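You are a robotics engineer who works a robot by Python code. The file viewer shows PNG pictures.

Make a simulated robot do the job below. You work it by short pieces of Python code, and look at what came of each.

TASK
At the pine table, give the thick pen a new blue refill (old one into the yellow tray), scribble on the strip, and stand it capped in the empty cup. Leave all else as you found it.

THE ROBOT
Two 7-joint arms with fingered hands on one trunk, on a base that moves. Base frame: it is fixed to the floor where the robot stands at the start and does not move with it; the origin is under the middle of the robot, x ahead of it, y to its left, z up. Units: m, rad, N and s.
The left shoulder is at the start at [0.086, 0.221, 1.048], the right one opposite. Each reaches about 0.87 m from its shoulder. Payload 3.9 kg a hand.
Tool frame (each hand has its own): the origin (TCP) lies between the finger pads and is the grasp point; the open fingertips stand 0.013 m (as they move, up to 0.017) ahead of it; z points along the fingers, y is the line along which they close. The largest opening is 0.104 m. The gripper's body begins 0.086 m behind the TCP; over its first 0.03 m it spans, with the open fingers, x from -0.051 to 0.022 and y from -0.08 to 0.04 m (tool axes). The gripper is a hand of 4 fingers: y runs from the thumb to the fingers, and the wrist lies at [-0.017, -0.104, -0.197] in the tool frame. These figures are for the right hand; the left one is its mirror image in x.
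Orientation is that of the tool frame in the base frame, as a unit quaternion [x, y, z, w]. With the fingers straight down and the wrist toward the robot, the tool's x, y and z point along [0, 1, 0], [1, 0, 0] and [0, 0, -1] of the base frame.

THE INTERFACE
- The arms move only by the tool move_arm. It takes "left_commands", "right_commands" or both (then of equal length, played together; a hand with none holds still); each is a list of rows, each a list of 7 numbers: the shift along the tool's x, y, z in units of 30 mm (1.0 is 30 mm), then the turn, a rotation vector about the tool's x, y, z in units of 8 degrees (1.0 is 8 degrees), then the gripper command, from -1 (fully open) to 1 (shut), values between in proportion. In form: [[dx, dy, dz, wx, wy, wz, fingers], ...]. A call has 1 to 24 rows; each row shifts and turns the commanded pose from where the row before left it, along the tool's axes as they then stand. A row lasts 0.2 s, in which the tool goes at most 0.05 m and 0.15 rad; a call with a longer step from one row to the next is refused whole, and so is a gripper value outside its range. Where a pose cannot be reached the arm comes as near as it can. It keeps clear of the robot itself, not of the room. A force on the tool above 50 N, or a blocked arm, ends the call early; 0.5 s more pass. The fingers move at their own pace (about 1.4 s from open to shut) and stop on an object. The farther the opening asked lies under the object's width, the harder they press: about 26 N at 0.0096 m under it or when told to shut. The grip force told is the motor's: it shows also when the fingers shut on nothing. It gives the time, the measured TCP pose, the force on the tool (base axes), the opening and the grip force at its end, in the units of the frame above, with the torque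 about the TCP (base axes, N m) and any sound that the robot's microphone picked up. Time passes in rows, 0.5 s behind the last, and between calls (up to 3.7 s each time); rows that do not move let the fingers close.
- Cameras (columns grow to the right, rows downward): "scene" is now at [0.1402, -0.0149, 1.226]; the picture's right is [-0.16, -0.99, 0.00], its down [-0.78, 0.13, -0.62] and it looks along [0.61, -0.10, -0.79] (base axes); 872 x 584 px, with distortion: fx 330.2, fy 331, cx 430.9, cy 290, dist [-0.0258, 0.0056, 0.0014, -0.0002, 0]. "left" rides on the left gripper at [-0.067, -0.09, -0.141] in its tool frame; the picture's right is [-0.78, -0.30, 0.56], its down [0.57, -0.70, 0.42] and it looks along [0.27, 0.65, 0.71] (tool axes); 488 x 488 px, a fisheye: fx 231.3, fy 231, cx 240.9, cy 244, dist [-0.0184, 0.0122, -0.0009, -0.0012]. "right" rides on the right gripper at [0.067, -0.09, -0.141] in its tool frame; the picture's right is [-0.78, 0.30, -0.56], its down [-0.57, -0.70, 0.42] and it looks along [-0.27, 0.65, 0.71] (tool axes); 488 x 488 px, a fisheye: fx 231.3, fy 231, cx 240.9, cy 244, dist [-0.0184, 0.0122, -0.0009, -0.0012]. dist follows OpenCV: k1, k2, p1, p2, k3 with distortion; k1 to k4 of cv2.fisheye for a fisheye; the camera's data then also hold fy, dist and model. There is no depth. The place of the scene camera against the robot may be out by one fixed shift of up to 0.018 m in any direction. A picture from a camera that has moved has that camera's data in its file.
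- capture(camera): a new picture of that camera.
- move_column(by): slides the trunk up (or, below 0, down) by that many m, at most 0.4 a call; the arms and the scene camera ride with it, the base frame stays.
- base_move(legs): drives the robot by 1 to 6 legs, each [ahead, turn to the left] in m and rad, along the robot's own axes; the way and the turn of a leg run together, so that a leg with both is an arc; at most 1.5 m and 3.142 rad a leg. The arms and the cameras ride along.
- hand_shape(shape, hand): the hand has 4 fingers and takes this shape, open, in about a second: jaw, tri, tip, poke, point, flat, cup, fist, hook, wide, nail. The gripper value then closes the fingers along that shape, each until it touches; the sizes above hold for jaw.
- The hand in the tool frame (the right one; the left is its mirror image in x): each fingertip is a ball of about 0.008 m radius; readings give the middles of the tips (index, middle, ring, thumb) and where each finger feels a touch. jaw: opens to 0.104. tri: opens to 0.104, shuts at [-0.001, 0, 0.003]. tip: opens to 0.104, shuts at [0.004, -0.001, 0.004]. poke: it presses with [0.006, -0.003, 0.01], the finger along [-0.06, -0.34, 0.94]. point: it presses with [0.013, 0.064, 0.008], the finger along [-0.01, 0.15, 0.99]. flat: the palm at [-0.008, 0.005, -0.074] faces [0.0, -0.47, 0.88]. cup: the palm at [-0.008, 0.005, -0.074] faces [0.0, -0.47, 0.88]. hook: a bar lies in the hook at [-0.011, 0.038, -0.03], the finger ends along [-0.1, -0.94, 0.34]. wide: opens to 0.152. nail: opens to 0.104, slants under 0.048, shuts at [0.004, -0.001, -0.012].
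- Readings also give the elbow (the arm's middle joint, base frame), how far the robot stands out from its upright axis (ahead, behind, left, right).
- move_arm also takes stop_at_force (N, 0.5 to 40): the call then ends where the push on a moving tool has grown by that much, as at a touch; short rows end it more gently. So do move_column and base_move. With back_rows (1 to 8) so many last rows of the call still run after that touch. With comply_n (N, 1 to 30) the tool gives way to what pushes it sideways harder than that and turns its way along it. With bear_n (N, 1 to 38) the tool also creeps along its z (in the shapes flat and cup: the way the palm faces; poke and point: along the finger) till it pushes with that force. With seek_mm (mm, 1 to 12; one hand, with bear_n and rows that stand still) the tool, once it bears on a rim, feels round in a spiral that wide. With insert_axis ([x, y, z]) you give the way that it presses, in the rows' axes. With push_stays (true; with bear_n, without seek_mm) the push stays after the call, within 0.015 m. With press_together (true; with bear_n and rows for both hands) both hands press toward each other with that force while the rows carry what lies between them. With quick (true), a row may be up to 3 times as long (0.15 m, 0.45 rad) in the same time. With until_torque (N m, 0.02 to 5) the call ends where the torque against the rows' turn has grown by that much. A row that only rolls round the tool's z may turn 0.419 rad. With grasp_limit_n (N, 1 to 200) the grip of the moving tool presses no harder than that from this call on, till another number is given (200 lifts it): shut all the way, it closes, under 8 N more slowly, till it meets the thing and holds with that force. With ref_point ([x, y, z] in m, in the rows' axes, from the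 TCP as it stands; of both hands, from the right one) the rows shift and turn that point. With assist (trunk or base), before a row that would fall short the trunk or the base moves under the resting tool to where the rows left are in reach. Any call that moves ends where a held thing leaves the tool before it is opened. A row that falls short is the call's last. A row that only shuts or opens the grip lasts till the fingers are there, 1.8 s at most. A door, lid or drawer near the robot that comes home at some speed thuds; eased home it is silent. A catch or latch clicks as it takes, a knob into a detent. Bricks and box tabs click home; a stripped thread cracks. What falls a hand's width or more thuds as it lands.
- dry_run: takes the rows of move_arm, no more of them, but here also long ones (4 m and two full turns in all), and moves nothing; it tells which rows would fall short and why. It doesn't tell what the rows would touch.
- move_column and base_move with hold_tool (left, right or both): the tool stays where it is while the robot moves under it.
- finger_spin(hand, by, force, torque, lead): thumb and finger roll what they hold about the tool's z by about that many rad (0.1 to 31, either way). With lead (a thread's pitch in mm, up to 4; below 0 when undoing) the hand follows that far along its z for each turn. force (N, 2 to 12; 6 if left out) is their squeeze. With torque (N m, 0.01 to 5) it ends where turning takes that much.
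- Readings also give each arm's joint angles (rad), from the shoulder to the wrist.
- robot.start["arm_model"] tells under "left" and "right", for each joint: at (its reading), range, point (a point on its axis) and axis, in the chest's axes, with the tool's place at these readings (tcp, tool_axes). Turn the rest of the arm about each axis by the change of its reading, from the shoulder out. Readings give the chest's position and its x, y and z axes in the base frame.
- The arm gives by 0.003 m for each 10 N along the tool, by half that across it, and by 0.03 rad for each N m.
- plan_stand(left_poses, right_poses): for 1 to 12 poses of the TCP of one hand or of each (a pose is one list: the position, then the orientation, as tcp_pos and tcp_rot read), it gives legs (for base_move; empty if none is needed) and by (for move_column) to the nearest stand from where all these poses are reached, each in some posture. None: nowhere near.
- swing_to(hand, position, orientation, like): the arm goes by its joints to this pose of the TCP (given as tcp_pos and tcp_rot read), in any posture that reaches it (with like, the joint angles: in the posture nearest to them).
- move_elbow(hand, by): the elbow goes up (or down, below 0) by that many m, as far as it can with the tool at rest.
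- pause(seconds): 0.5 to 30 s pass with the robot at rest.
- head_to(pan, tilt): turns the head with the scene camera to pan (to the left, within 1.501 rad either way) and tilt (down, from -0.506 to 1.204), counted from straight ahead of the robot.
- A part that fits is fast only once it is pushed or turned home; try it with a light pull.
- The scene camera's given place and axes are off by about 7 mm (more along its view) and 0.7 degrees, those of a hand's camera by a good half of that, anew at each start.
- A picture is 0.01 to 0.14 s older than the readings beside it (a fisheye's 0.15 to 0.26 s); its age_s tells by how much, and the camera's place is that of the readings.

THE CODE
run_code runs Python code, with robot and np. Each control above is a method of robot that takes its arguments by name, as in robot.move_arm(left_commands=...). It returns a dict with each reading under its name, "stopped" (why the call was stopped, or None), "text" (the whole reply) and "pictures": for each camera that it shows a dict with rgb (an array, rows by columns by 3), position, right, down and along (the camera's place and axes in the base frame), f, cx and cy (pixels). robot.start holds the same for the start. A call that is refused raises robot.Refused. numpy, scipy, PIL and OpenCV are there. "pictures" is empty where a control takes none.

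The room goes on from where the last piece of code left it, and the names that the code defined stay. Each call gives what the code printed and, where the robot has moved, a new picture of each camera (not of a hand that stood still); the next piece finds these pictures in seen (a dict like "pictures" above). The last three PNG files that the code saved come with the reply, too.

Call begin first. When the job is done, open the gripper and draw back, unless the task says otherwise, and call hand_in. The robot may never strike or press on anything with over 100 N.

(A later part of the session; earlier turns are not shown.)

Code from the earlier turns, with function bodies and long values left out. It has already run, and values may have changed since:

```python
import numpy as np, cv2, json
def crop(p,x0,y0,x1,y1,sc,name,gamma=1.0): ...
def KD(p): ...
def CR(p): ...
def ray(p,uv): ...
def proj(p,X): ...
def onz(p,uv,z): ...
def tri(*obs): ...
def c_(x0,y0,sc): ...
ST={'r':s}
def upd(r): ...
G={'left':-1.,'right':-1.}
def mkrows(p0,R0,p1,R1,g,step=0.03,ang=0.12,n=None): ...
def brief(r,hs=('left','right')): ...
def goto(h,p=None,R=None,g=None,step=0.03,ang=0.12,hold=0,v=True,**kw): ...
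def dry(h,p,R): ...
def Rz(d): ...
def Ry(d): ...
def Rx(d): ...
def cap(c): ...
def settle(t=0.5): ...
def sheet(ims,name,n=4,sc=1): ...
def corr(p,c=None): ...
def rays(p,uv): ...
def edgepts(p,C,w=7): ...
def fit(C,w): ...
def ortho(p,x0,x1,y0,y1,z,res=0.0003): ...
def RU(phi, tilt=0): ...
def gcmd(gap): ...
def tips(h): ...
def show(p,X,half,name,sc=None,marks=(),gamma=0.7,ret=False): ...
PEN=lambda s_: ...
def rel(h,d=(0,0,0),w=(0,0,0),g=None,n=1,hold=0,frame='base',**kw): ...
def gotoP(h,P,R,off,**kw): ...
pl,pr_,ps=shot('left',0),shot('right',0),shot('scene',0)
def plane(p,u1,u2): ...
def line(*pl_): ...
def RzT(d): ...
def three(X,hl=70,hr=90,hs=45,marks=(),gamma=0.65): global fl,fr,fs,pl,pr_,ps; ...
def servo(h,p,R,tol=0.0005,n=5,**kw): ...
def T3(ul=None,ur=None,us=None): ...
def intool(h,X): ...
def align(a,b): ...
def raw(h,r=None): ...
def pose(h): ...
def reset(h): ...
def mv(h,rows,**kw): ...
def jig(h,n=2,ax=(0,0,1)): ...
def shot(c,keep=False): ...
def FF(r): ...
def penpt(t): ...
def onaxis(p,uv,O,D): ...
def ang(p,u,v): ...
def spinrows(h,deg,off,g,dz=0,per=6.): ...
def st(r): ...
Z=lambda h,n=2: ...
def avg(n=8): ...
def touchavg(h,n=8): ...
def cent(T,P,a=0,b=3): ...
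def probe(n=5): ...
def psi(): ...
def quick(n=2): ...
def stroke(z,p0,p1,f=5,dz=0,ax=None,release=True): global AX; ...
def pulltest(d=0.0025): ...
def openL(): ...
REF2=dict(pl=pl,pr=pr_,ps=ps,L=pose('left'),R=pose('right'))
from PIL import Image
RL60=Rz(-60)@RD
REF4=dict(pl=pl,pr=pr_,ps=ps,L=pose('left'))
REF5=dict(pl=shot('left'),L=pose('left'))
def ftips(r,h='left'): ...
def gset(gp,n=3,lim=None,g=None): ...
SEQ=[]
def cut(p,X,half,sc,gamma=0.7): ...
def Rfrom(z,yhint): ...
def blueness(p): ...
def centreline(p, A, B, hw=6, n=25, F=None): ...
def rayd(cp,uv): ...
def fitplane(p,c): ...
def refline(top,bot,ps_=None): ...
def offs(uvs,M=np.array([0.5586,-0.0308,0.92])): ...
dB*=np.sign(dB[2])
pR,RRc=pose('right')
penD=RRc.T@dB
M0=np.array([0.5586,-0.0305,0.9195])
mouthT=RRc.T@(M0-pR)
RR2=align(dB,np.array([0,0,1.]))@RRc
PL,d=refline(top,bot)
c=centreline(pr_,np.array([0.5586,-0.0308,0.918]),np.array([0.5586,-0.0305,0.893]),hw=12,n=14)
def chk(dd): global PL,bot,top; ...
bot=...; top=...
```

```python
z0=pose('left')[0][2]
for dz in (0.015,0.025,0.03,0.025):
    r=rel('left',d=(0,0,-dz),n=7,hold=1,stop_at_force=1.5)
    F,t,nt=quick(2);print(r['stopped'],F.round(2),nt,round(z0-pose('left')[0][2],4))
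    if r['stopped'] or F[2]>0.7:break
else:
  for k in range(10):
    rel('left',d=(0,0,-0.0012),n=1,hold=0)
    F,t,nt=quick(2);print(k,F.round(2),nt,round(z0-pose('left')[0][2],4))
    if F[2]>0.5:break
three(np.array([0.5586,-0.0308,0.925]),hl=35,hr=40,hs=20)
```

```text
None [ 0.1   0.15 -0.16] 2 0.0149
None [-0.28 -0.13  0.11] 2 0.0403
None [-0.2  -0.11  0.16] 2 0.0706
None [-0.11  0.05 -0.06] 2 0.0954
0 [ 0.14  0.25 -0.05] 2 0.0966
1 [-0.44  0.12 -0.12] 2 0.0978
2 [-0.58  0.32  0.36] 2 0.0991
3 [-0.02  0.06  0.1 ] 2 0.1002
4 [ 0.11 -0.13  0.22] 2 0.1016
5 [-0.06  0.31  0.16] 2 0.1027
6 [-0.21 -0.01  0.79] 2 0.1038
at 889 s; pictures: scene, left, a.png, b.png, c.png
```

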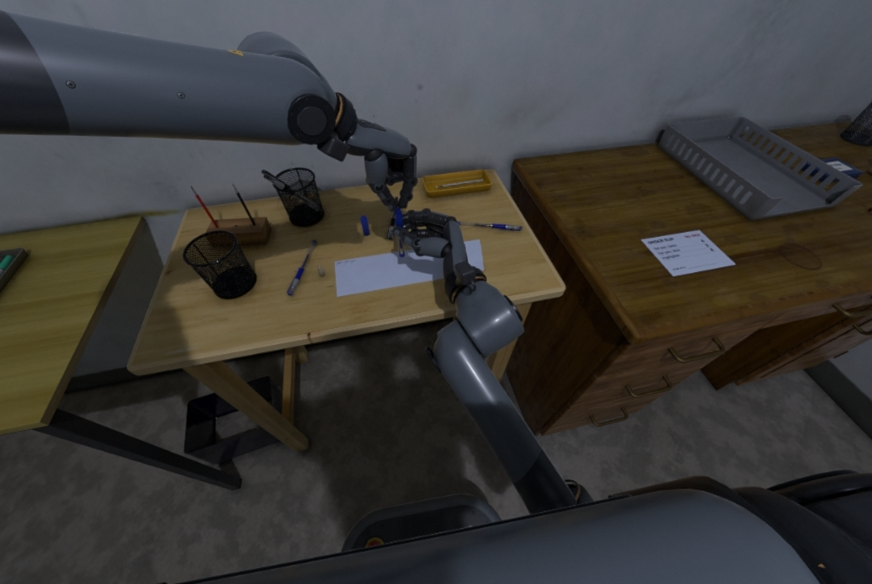

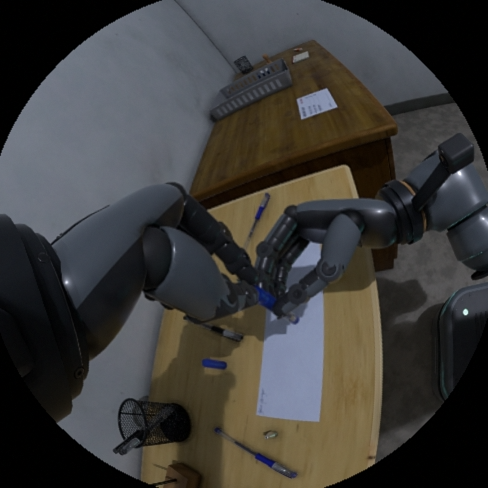

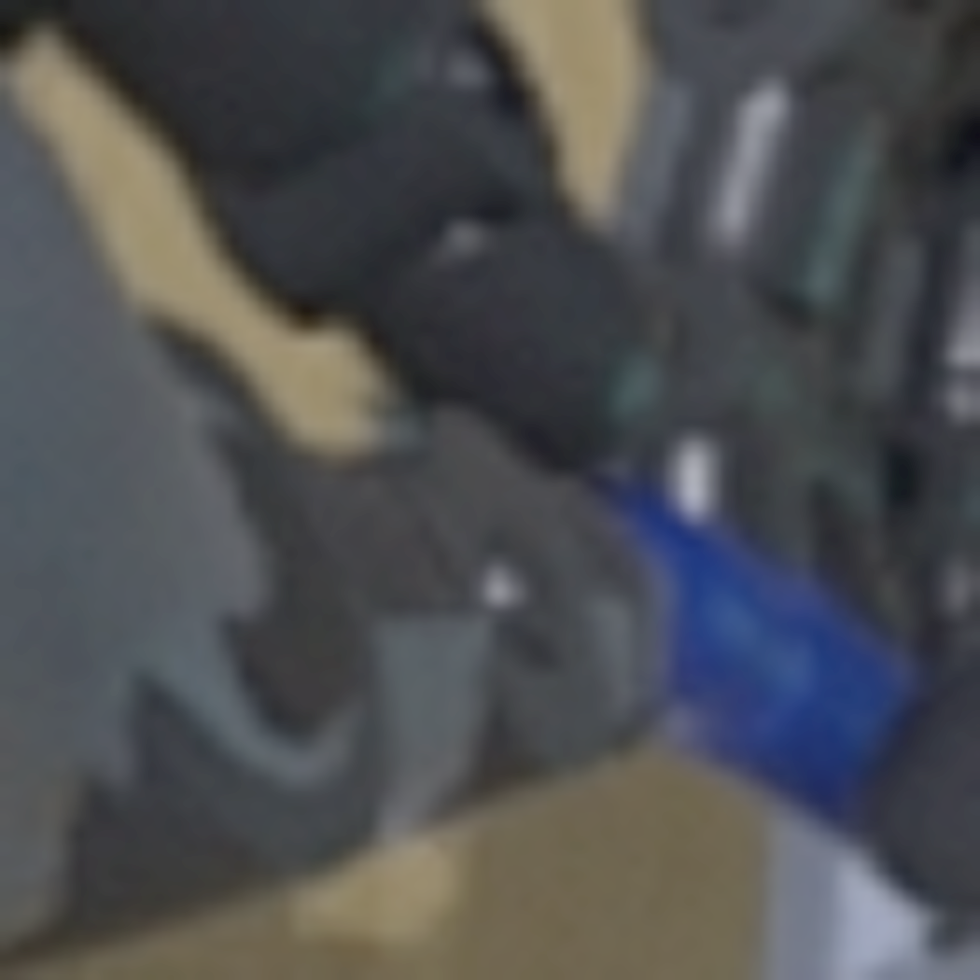

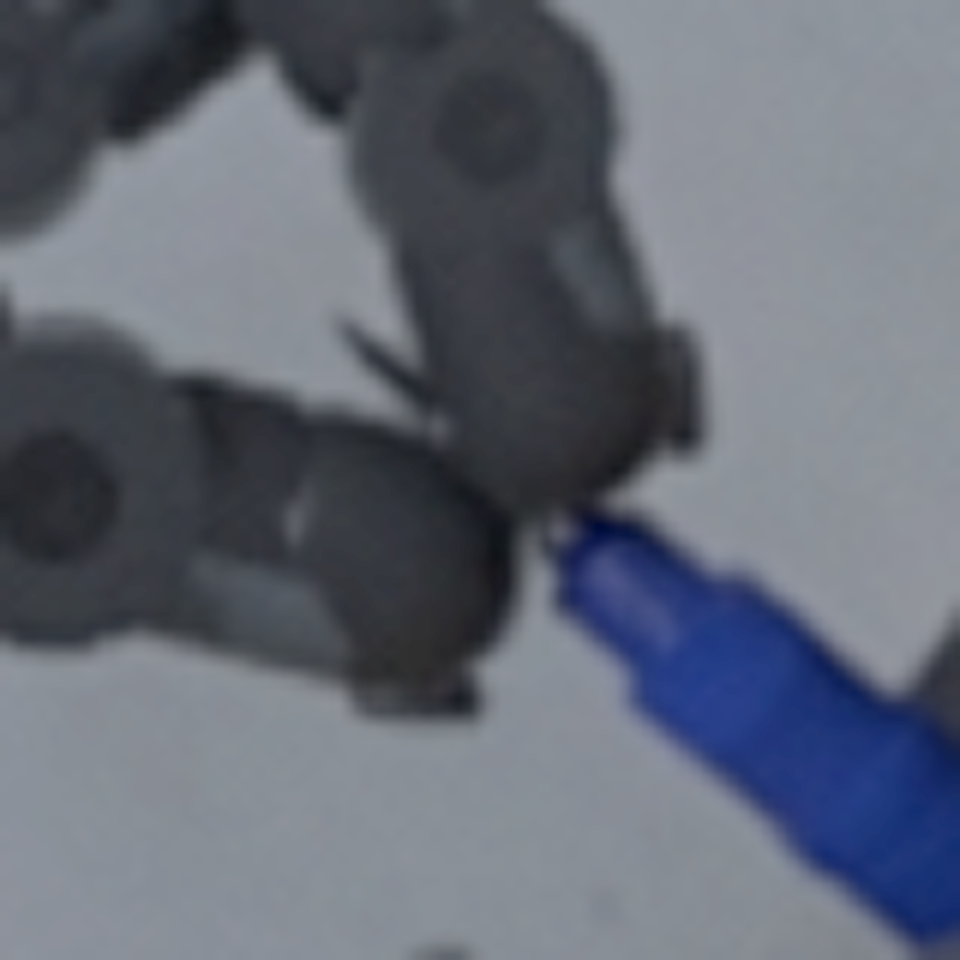

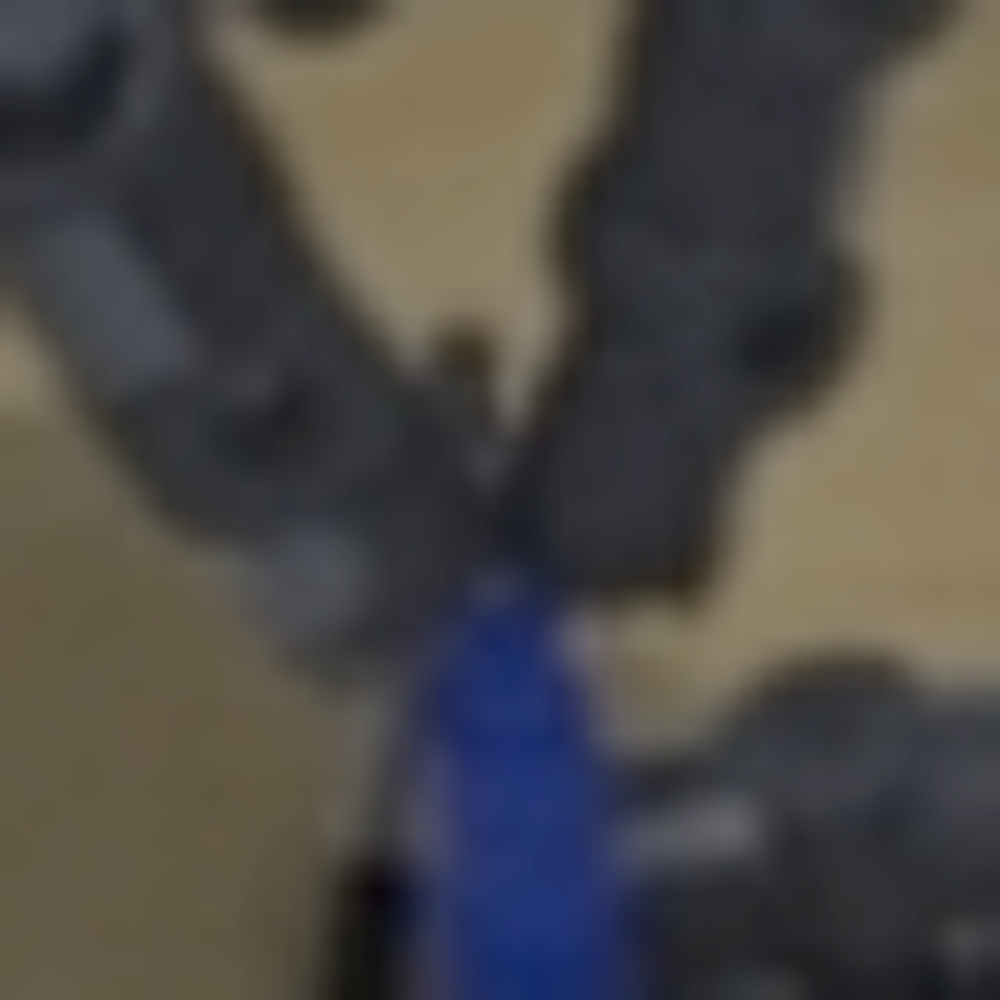

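```python
SEAT=pose('left')
gset(0.014,n=5)
rel('left',d=(0,0,0.05),n=6,hold=2)
pn=shot('right')
def cutuv(p,u,v,half,sc,gamma=0.7):
    im=cv2.resize(p['rgb'][v-half:v+half,u-half:u+half],None,fx=sc,fy=sc,interpolation=cv2.INTER_CUBIC)
    return (255*(im/255.)**gamma).astype(np.uint8)
Image.fromarray(np.hstack([cutuv(REF2['pr'],197,256,30,12),cutuv(pn,197,256,30,12)])).save('a.png')
fb=show(pn,np.array([0.5586,-0.0308,0.875]),80,'b.png')
```

```text
g 0.731 gap 0.0151 gf 0.0 ['left_mean force: [0.11, 0.22, 0.2]', 'left_fingertips: [[-0.0075, 0.0129, 0.0032], [0.0113, -0.0043, -0.0465], [0.0302, -0.007, -0.0535], [-0.0001, -0.0154, 0.0036]]']
at 893 s; pictures: scene, left, a.png, b.png
```

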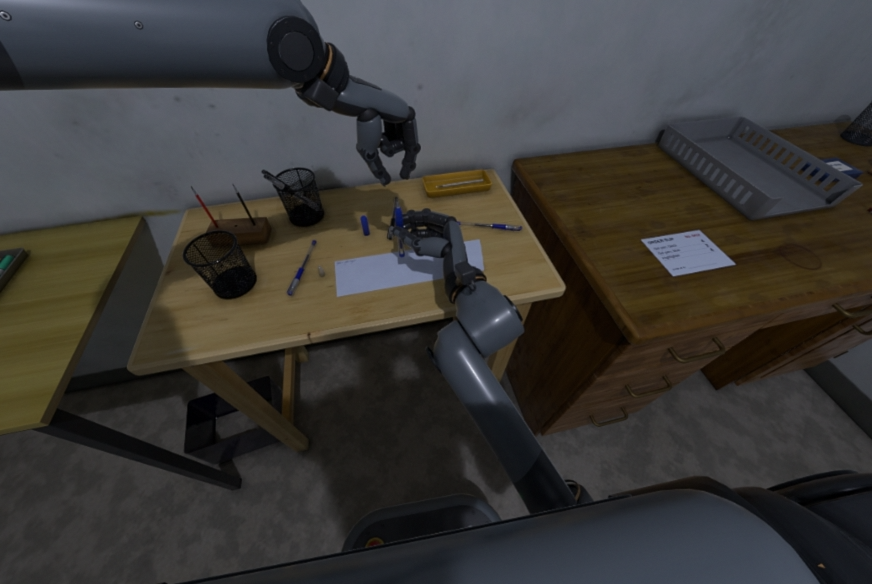

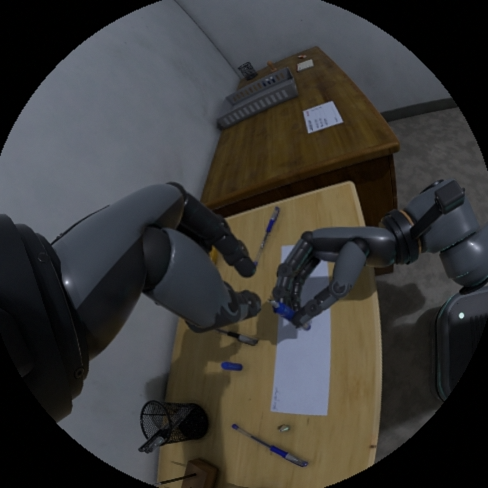

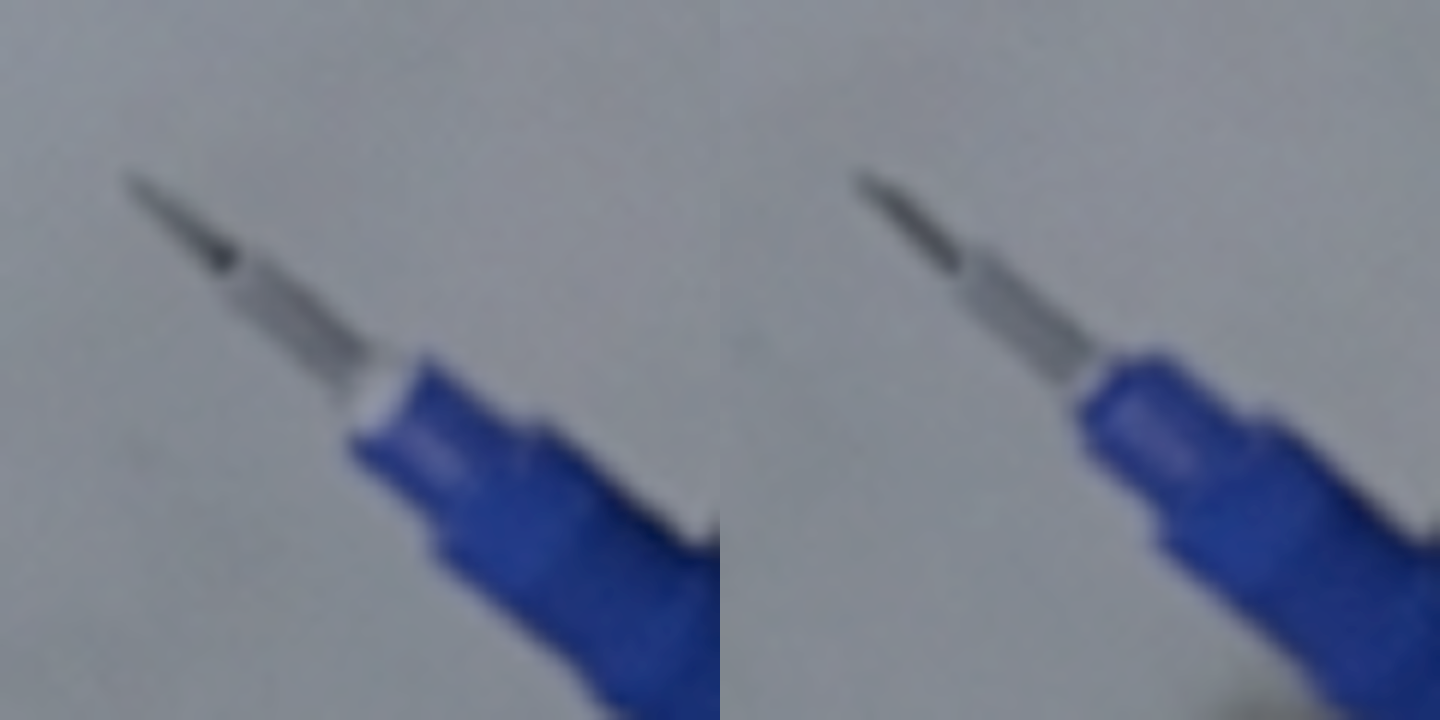

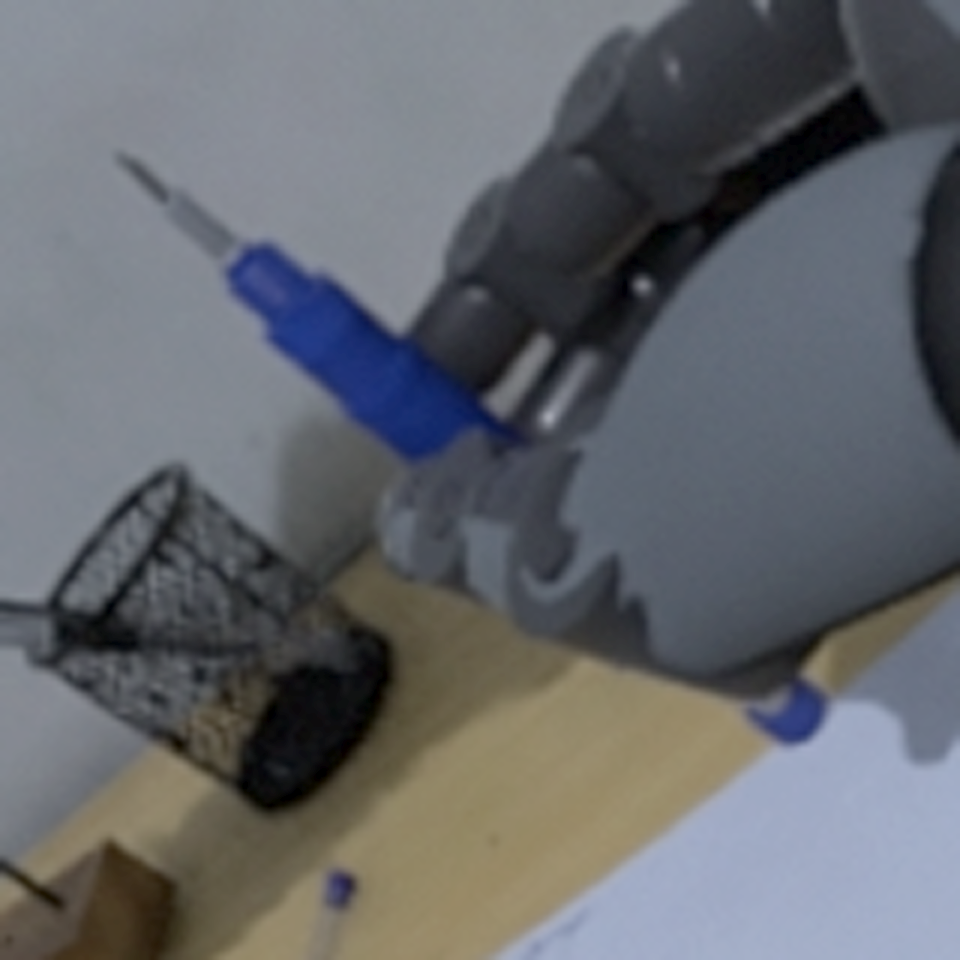

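```python
rel('left',d=(0,0.04,0.015),n=3)
r=upd(robot.hand_shape(shape='tri',hand='left')); G['left']=-1
gset(0.02,n=1,lim=5)
goto('left',np.array([0.5935,0.136,0.97]),RL60,step=0.025,v=False)
goto('left',REF5['L'][0],REF5['L'][1],step=0.025,hold=2)
jig('left',2)
pn=shot('left')
uc,vc=[int(round(x)) for x in proj(corr(REF5['pl']),np.array([0.594,0.136,0.755]))]
Image.fromarray(np.hstack([cutuv(REF5['pl'],uc,vc,30,12),cutuv(pn,uc,vc,30,12)])).save('a.png')
fb=show(pn,np.array([0.5586,-0.0305,0.865]),75,'b.png');pn2=shot('scene');fc=show(pn2,np.array([0.5586,-0.0305,0.865]),36,'c.png');pn3=shot('right')
print(ST['r']['left_joint angles'],ST['r']['left_elbow'])
```

```text
g 0.615 gap 0.0207 gf 0.1 ['left_mean force: [0.01, -0.11, -0.1]', 'left_fingertips: [[-0.0085, 0.0179, 0.0033], [0.0104, 0.0171, 0.004], [0.0302, -0.007, -0.0535], [-0.0002, -0.0177, 0.0031]]']
left p [0.5941 0.135  0.787 ] q [0.966, 0.259, -0.003, 0.001] F [-0.9, -0.7, -0.1] T [0.0, 0.0, -0.03] gap 0.0203 gf 0.0
  > left_mean force: [0.31, -0.14, -0.92]
  > right_mean force: [-0.07, -0.17, 0.01]
  > right_touch: [[0.0087, 0.0071, 0.0025], [-0.0106, 0.0057, 0.0046], [-0.029, 0.0027, 0.0051], [0.0002, -0.0055, 0.0031]]
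  > left joints allow a turn about the tool's z of: [2.793, 0.0]
   err mm [ 0.5186 -0.6632 -0.2895] deg 0.1
[1.688, 1.183, -1.869, 1.836, 2.021, -0.485, -0.347] [0.2954, 0.4116, 1.144]
at 903 s; pictures: scene, left, a.png, b.png, c.png
```

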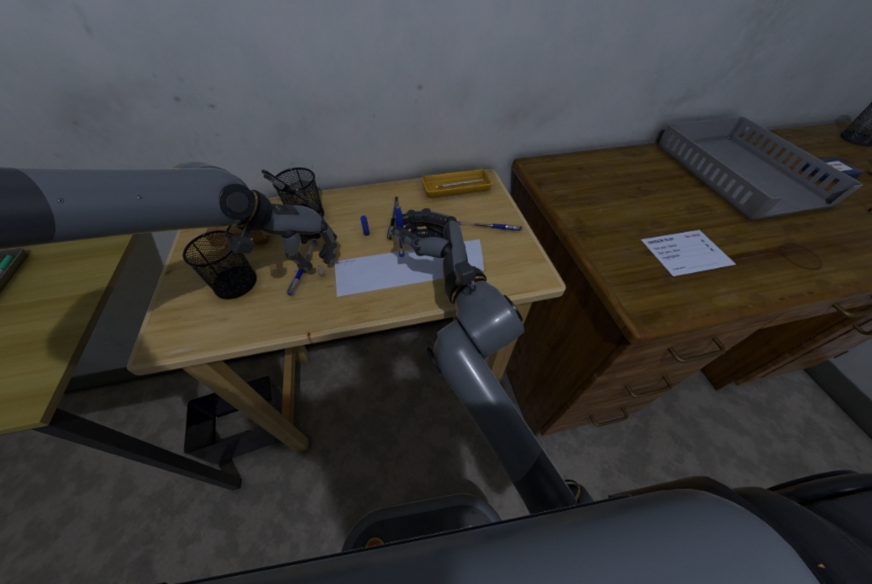

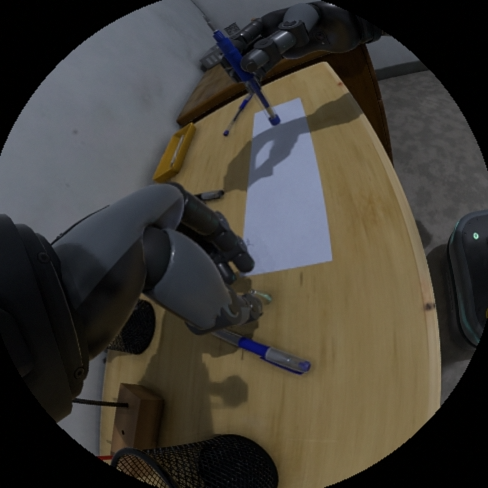

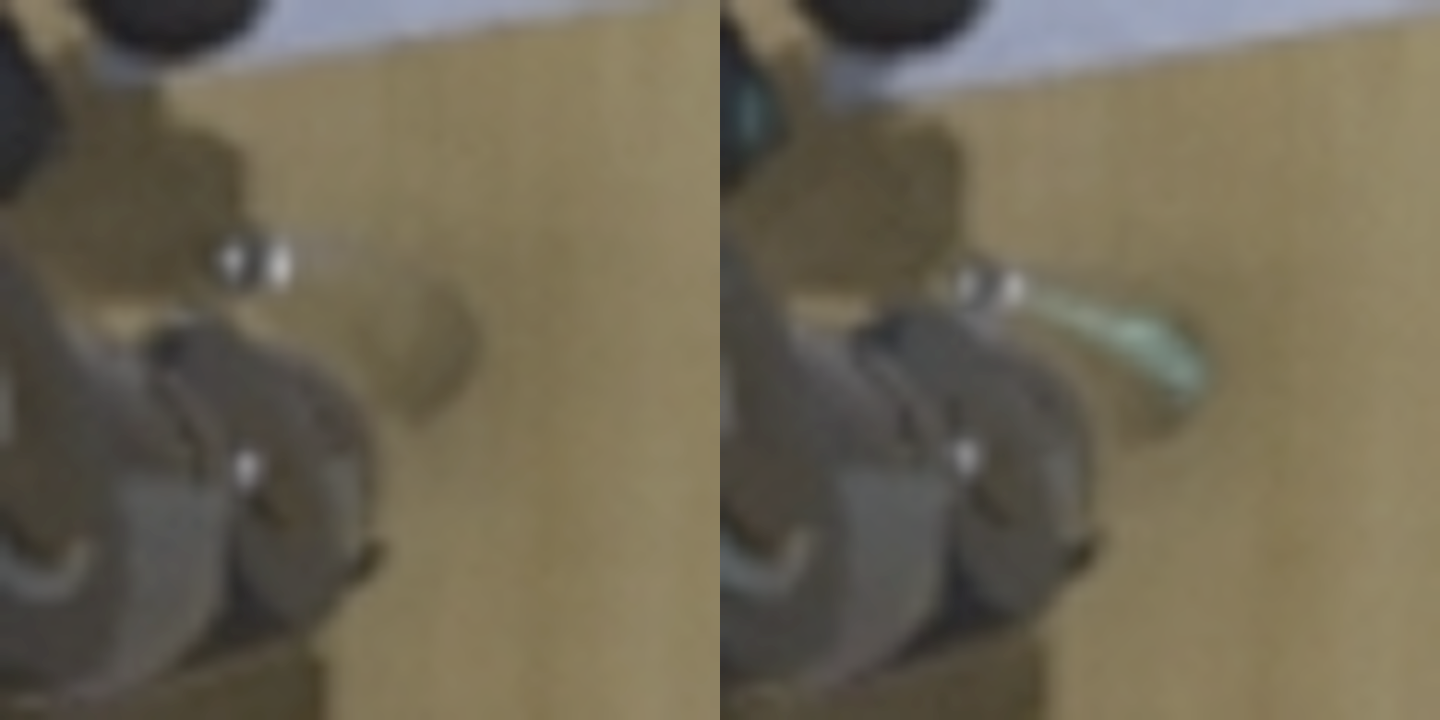

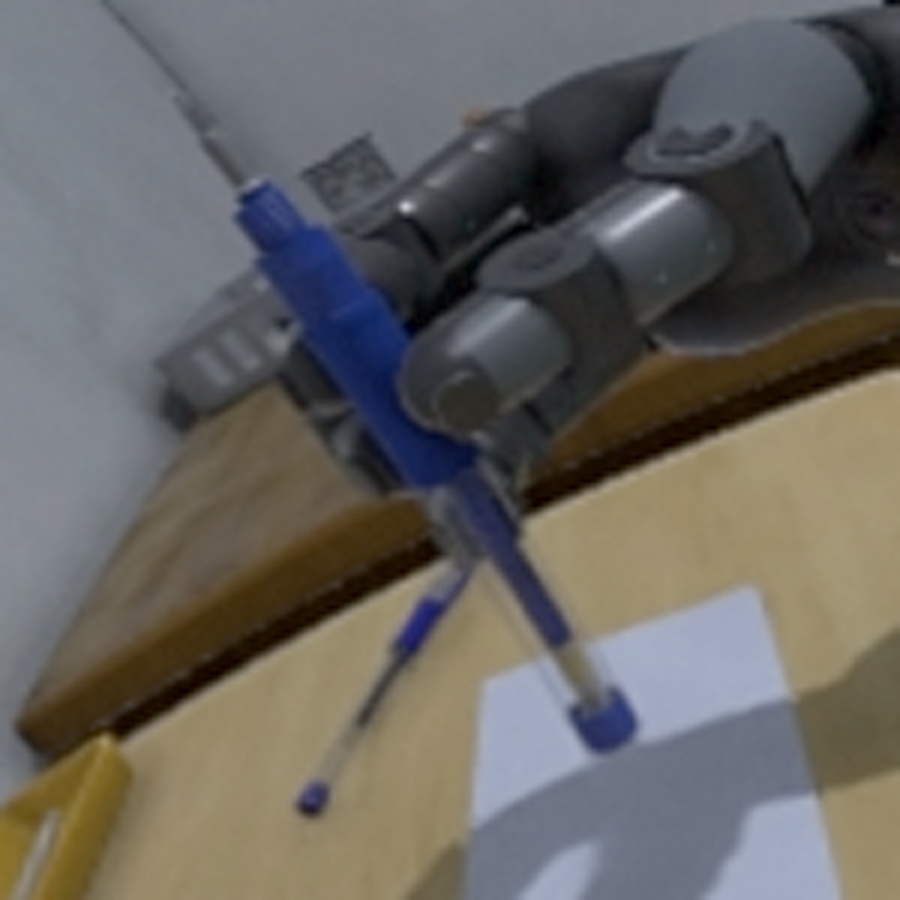

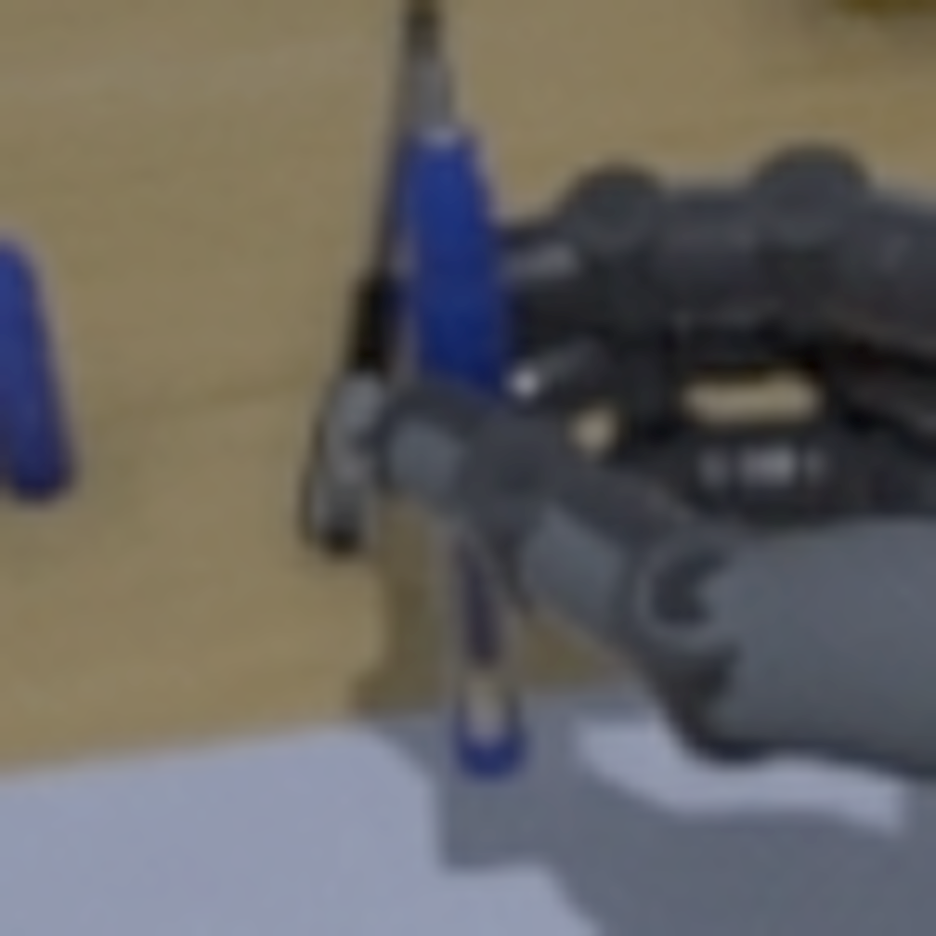

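```python
P_=[fitplane(pn,[fb(258,203),fb(604,722)]*2),fitplane(pn2,[fc(440,150),fc(488,742)]*2)]
fb3=show(pn3,np.array([0.5586,-0.0308,0.875]),80,'b.png')
N=np.array([n for O,n in P_]);print(N.round(3))
def uvc(x,y): return (uc-30+(x+0.5)/12-0.5, vc-30+(y+0.5)/12-0.5)
cp=corr(pn)
a=onz(cp,uvc(255,265),0.7705);b=onz(cp,uvc(270,287),0.7705);print(a,b,(b-a)*1000)
dd=(b-a);dd[2]=0
rel('left',d=dd,n=1,hold=1)
r=rel('left',d=(0,0,-0.026),n=8,hold=2,stop_at_force=2);print(r['stopped'],pose('left')[0],quick(2))
pn=shot('left')
uc,vc=[int(round(x)) for x in proj(corr(REF4['pl']),np.array([0.594,0.136,0.755]))]
Image.fromarray(np.hstack([cutuv(REF4['pl'],uc,vc,30,12),cutuv(pn,uc,vc,30,12)])).save('a.png')
```

```text
[[-0.957 -0.287 -0.042]
 [ 0.049  0.999  0.01 ]]
[0.5934 0.1329 0.7705] [0.592  0.1345 0.7705] [-1.4063  1.6154  0.    ]
None [0.5927 0.1372 0.7612] (array([-0.115 , -0.0925, -0.13  ]), np.float64(-0.0025), 0)
at 907 s; pictures: scene, left, b.png, a.png
```

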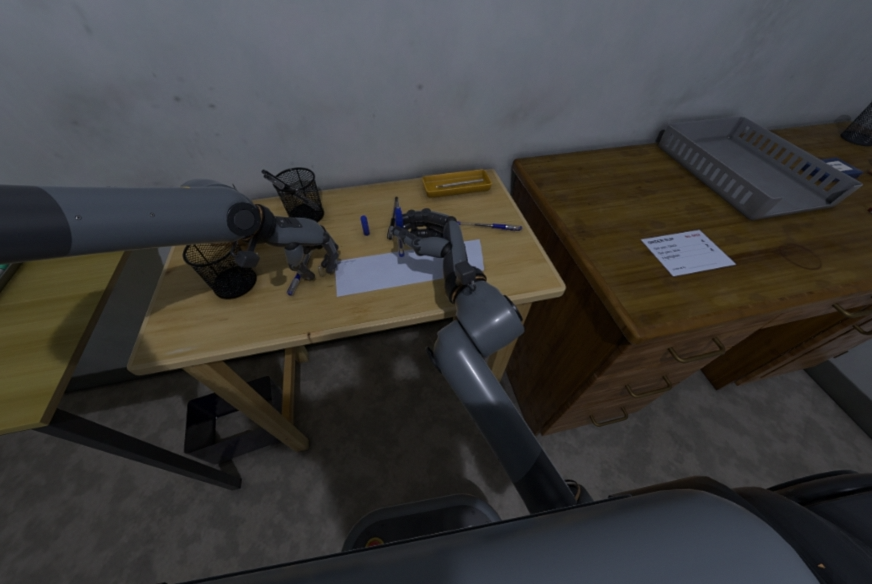

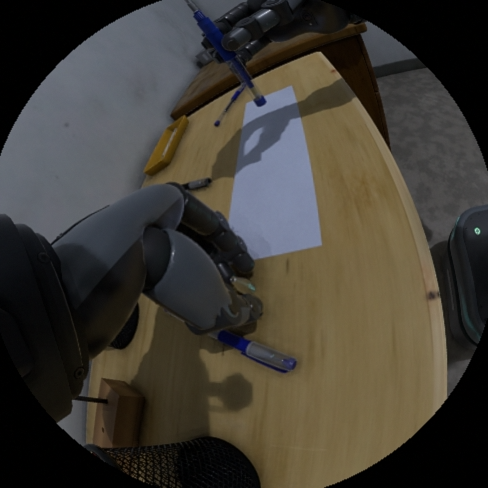

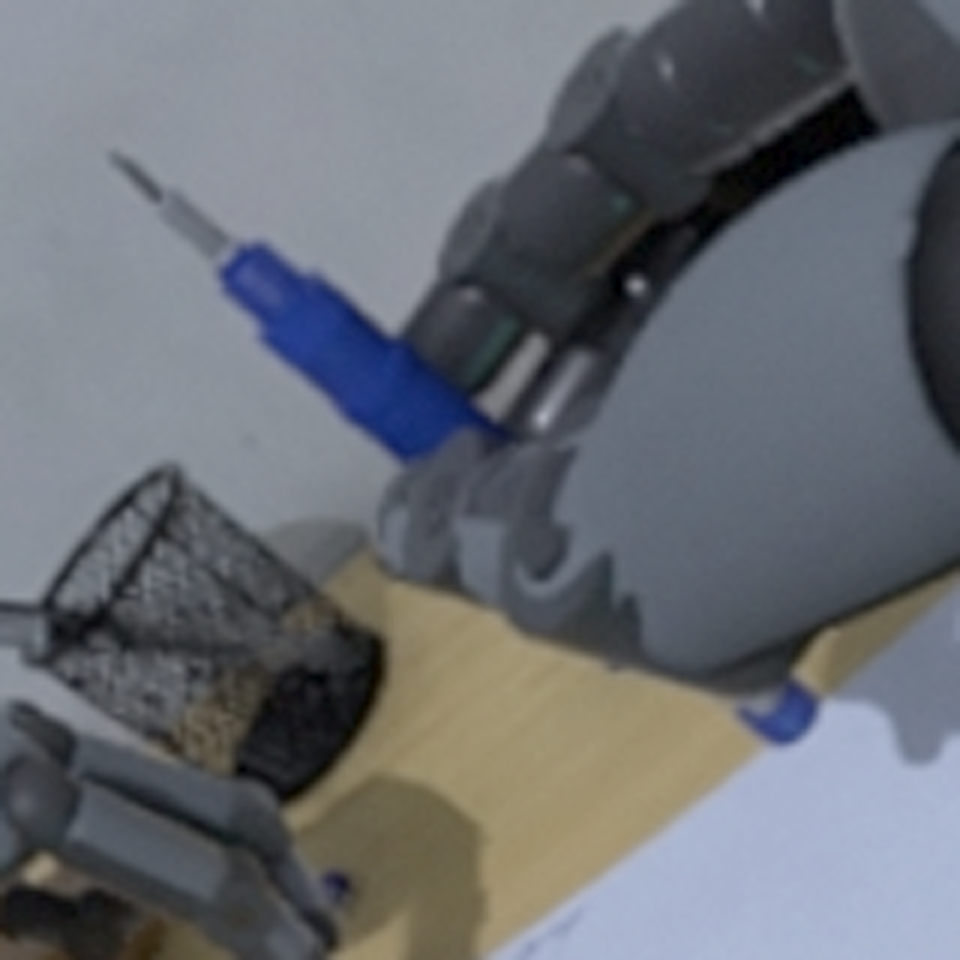

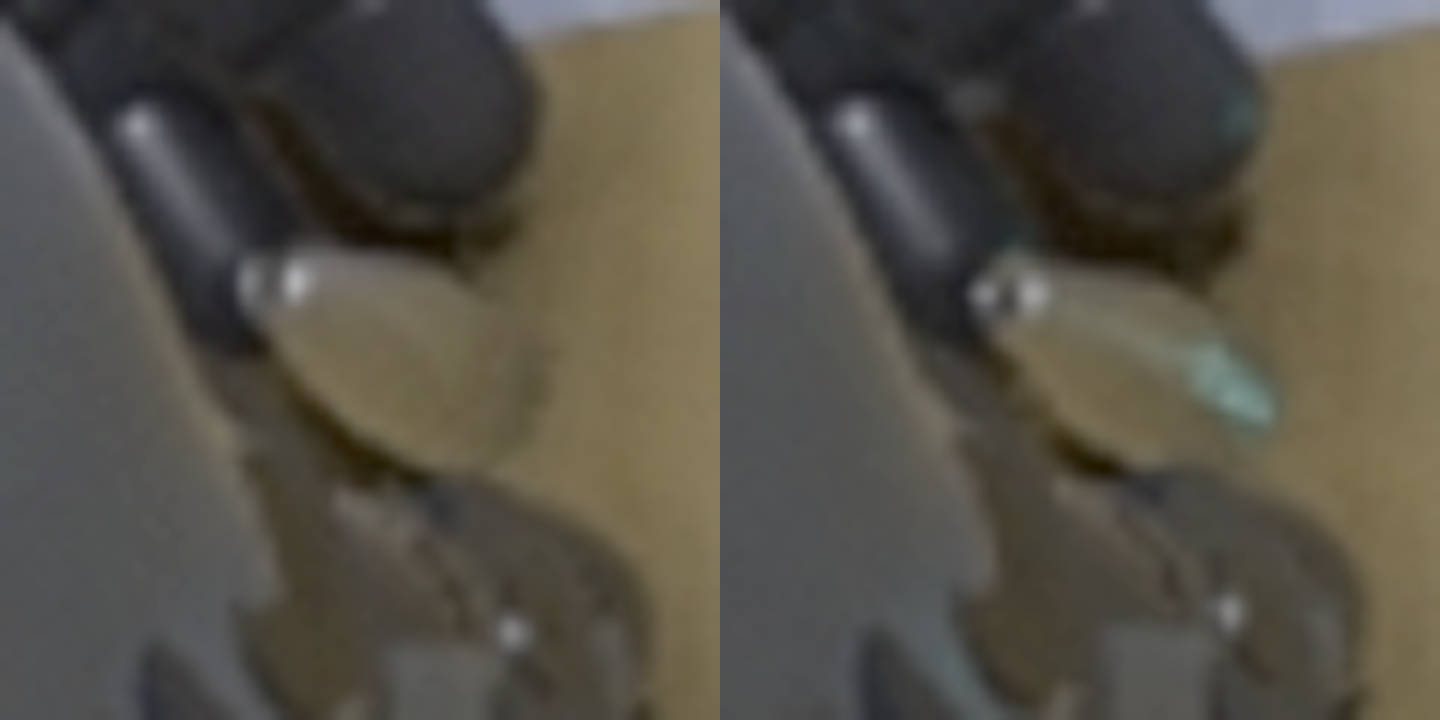

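```python
P_.append(fitplane(pn3,[fb3(247,268),fb3(780,708)]*2))
N=np.array([n for O,n in P_]);dB=np.linalg.svd(N)[2][-1];dB*=np.sign(dB[2]);print(N.round(3),dB,N@dB)
for k in range(8):
    rel('left',d=(0,0,-0.0006),n=1,hold=0)
    F,t,nt=quick(2);print(k,pose('left')[0][2].round(4),F.round(2),nt)
    if F[2]>0.5:break
pn=shot('left')
Image.fromarray(np.hstack([cutuv(REF4['pl'],uc,vc,30,12),cutuv(pn,uc,vc,30,12)])).save('a.png')
fb=show(pn,np.array([0.5586,-0.0305,0.865]),75,'b.png')
```

```text
[[-0.957 -0.287 -0.042]
 [ 0.049  0.999  0.01 ]
 [-0.361  0.932  0.001]] [-0.0389 -0.0121  0.9992] [-0.0015 -0.0037  0.0035]
0 0.7605 [-0.01 -0.08 -0.2 ] 0
1 0.76 [-0.2  -0.16 -0.01] 0
2 0.7594 [-0.21 -0.13 -0.05] 0
3 0.7589 [0.01 0.05 0.26] 0
4 0.7584 [0.16 0.08 0.13] 0
5 0.7579 [-0.18 -0.1   0.57] 1
at 916 s; pictures: scene, left, a.png, b.png
```

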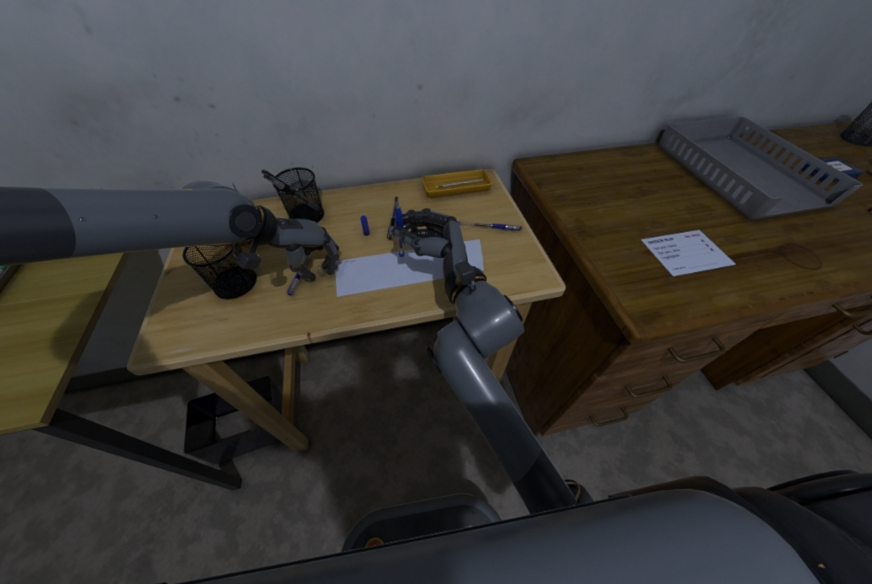

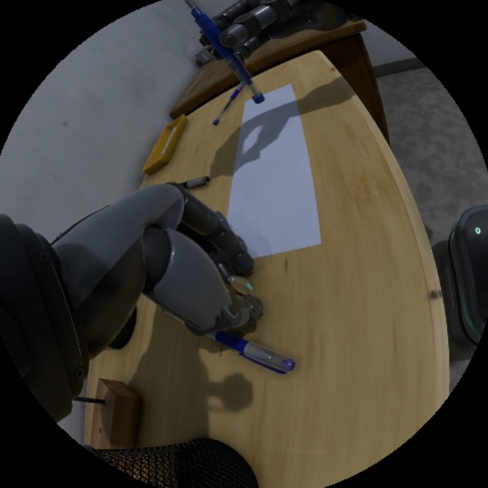

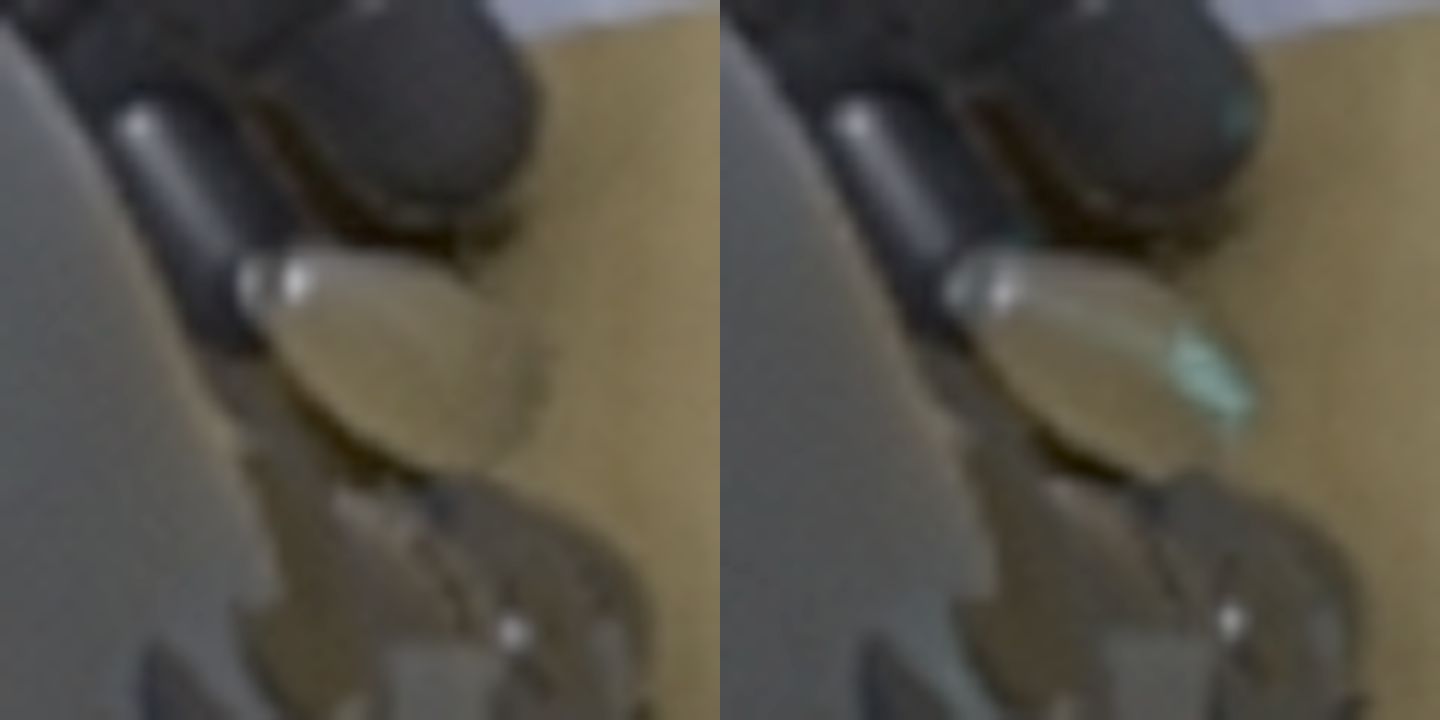

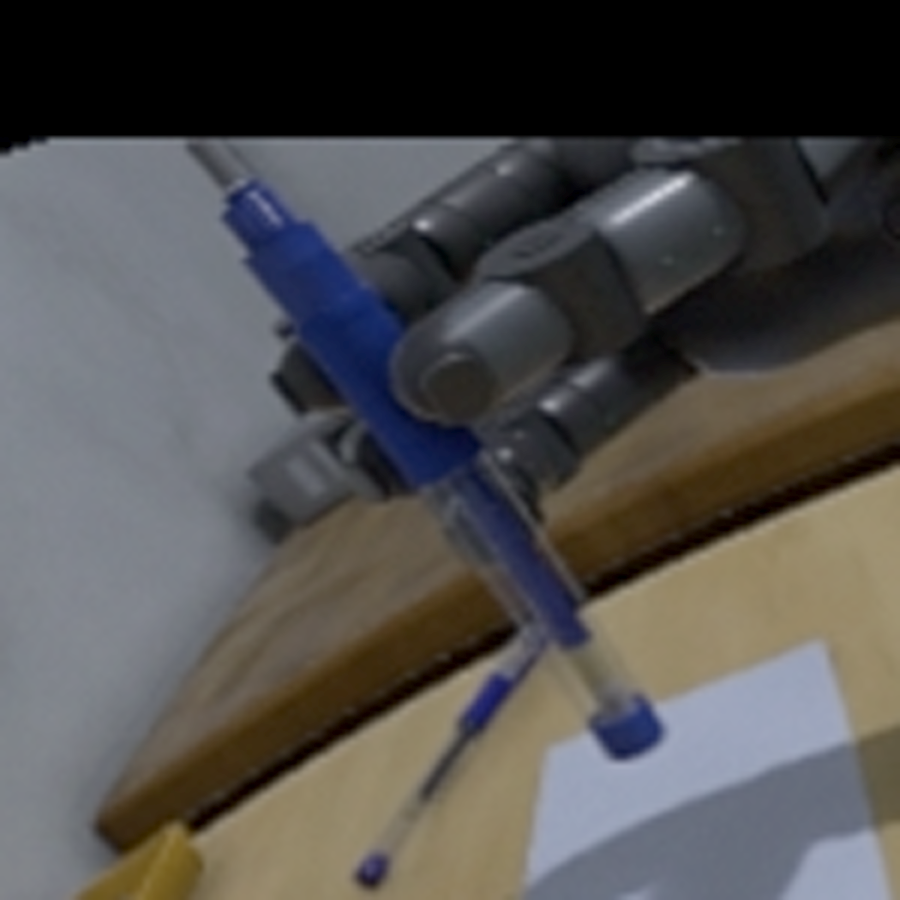

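```python
rel('left',d=(0.0006,0,-0.0002),frame='tool',n=1,hold=1)
gset(0.012,n=2,lim=5); r=gset(0,n=5,lim=5,g=1)
print(quick(2))
rel('left',d=(0,0,0.006),n=3,hold=1);print(quick(1))
rel('left',d=(0,0,0.024),n=4,hold=2);print(quick(1))
pn=shot('left');show(pn,np.array([0.594,0.136,0.785]),40,'a.png')
pn3=shot('right')
Image.fromarray(np.vstack([np.hstack([cutuv(p_,197,256,25,8) for p_ in (REF2['pr'],SEQ[0]['pr'],SEQ[5]['pr'],pn3)]),np.hstack([cutuv(p_,288,330,25,8) for p_ in (REF2['pr'],SEQ[0]['pr'],SEQ[5]['pr'],pn3)])])).save('b.png')
```

```text
g 0.769 gap 0.0114 gf 0.1 ['left_mean force: [0.05, -0.18, 0.48]', 'left_fingertips: [[-0.0088, 0.0133, 0.0039], [0.0108, 0.0142, 0.0041], [0.0302, -0.007, -0.0535], [0.0003, -0.0144, 0.0028]]', 'left_touch: [-, -, -, [-0.0043, -0.0176, 0.013]]']
g 1 gap 0.0039 gf 5.0 ['left_mean force: [-0.27, -0.05, 0.89]', 'left_fingertips: [[-0.008, 0.0104, 0.0047], [0.0109, 0.0076, 0.0037], [0.0295, -0.0074, -0.0603], [0.0003, -0.0086, 0.0026]]', 'left_touch: [[-0.004, 0.0052, 0.0057], [0.0072, 0.004, 0.0043], -, [0.001, -0.0034, 0.0034]]']
(array([-0.0675,  0.095 ,  0.33  ]), np.float64(0.0), 3)
(array([-0.085, -0.27 , -0.11 ]), np.float64(0.015), 3)
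(array([-0.11 ,  0.095,  0.115]), np.float64(-0.025), 3)
at 924 s; pictures: scene, left, a.png, b.png
```

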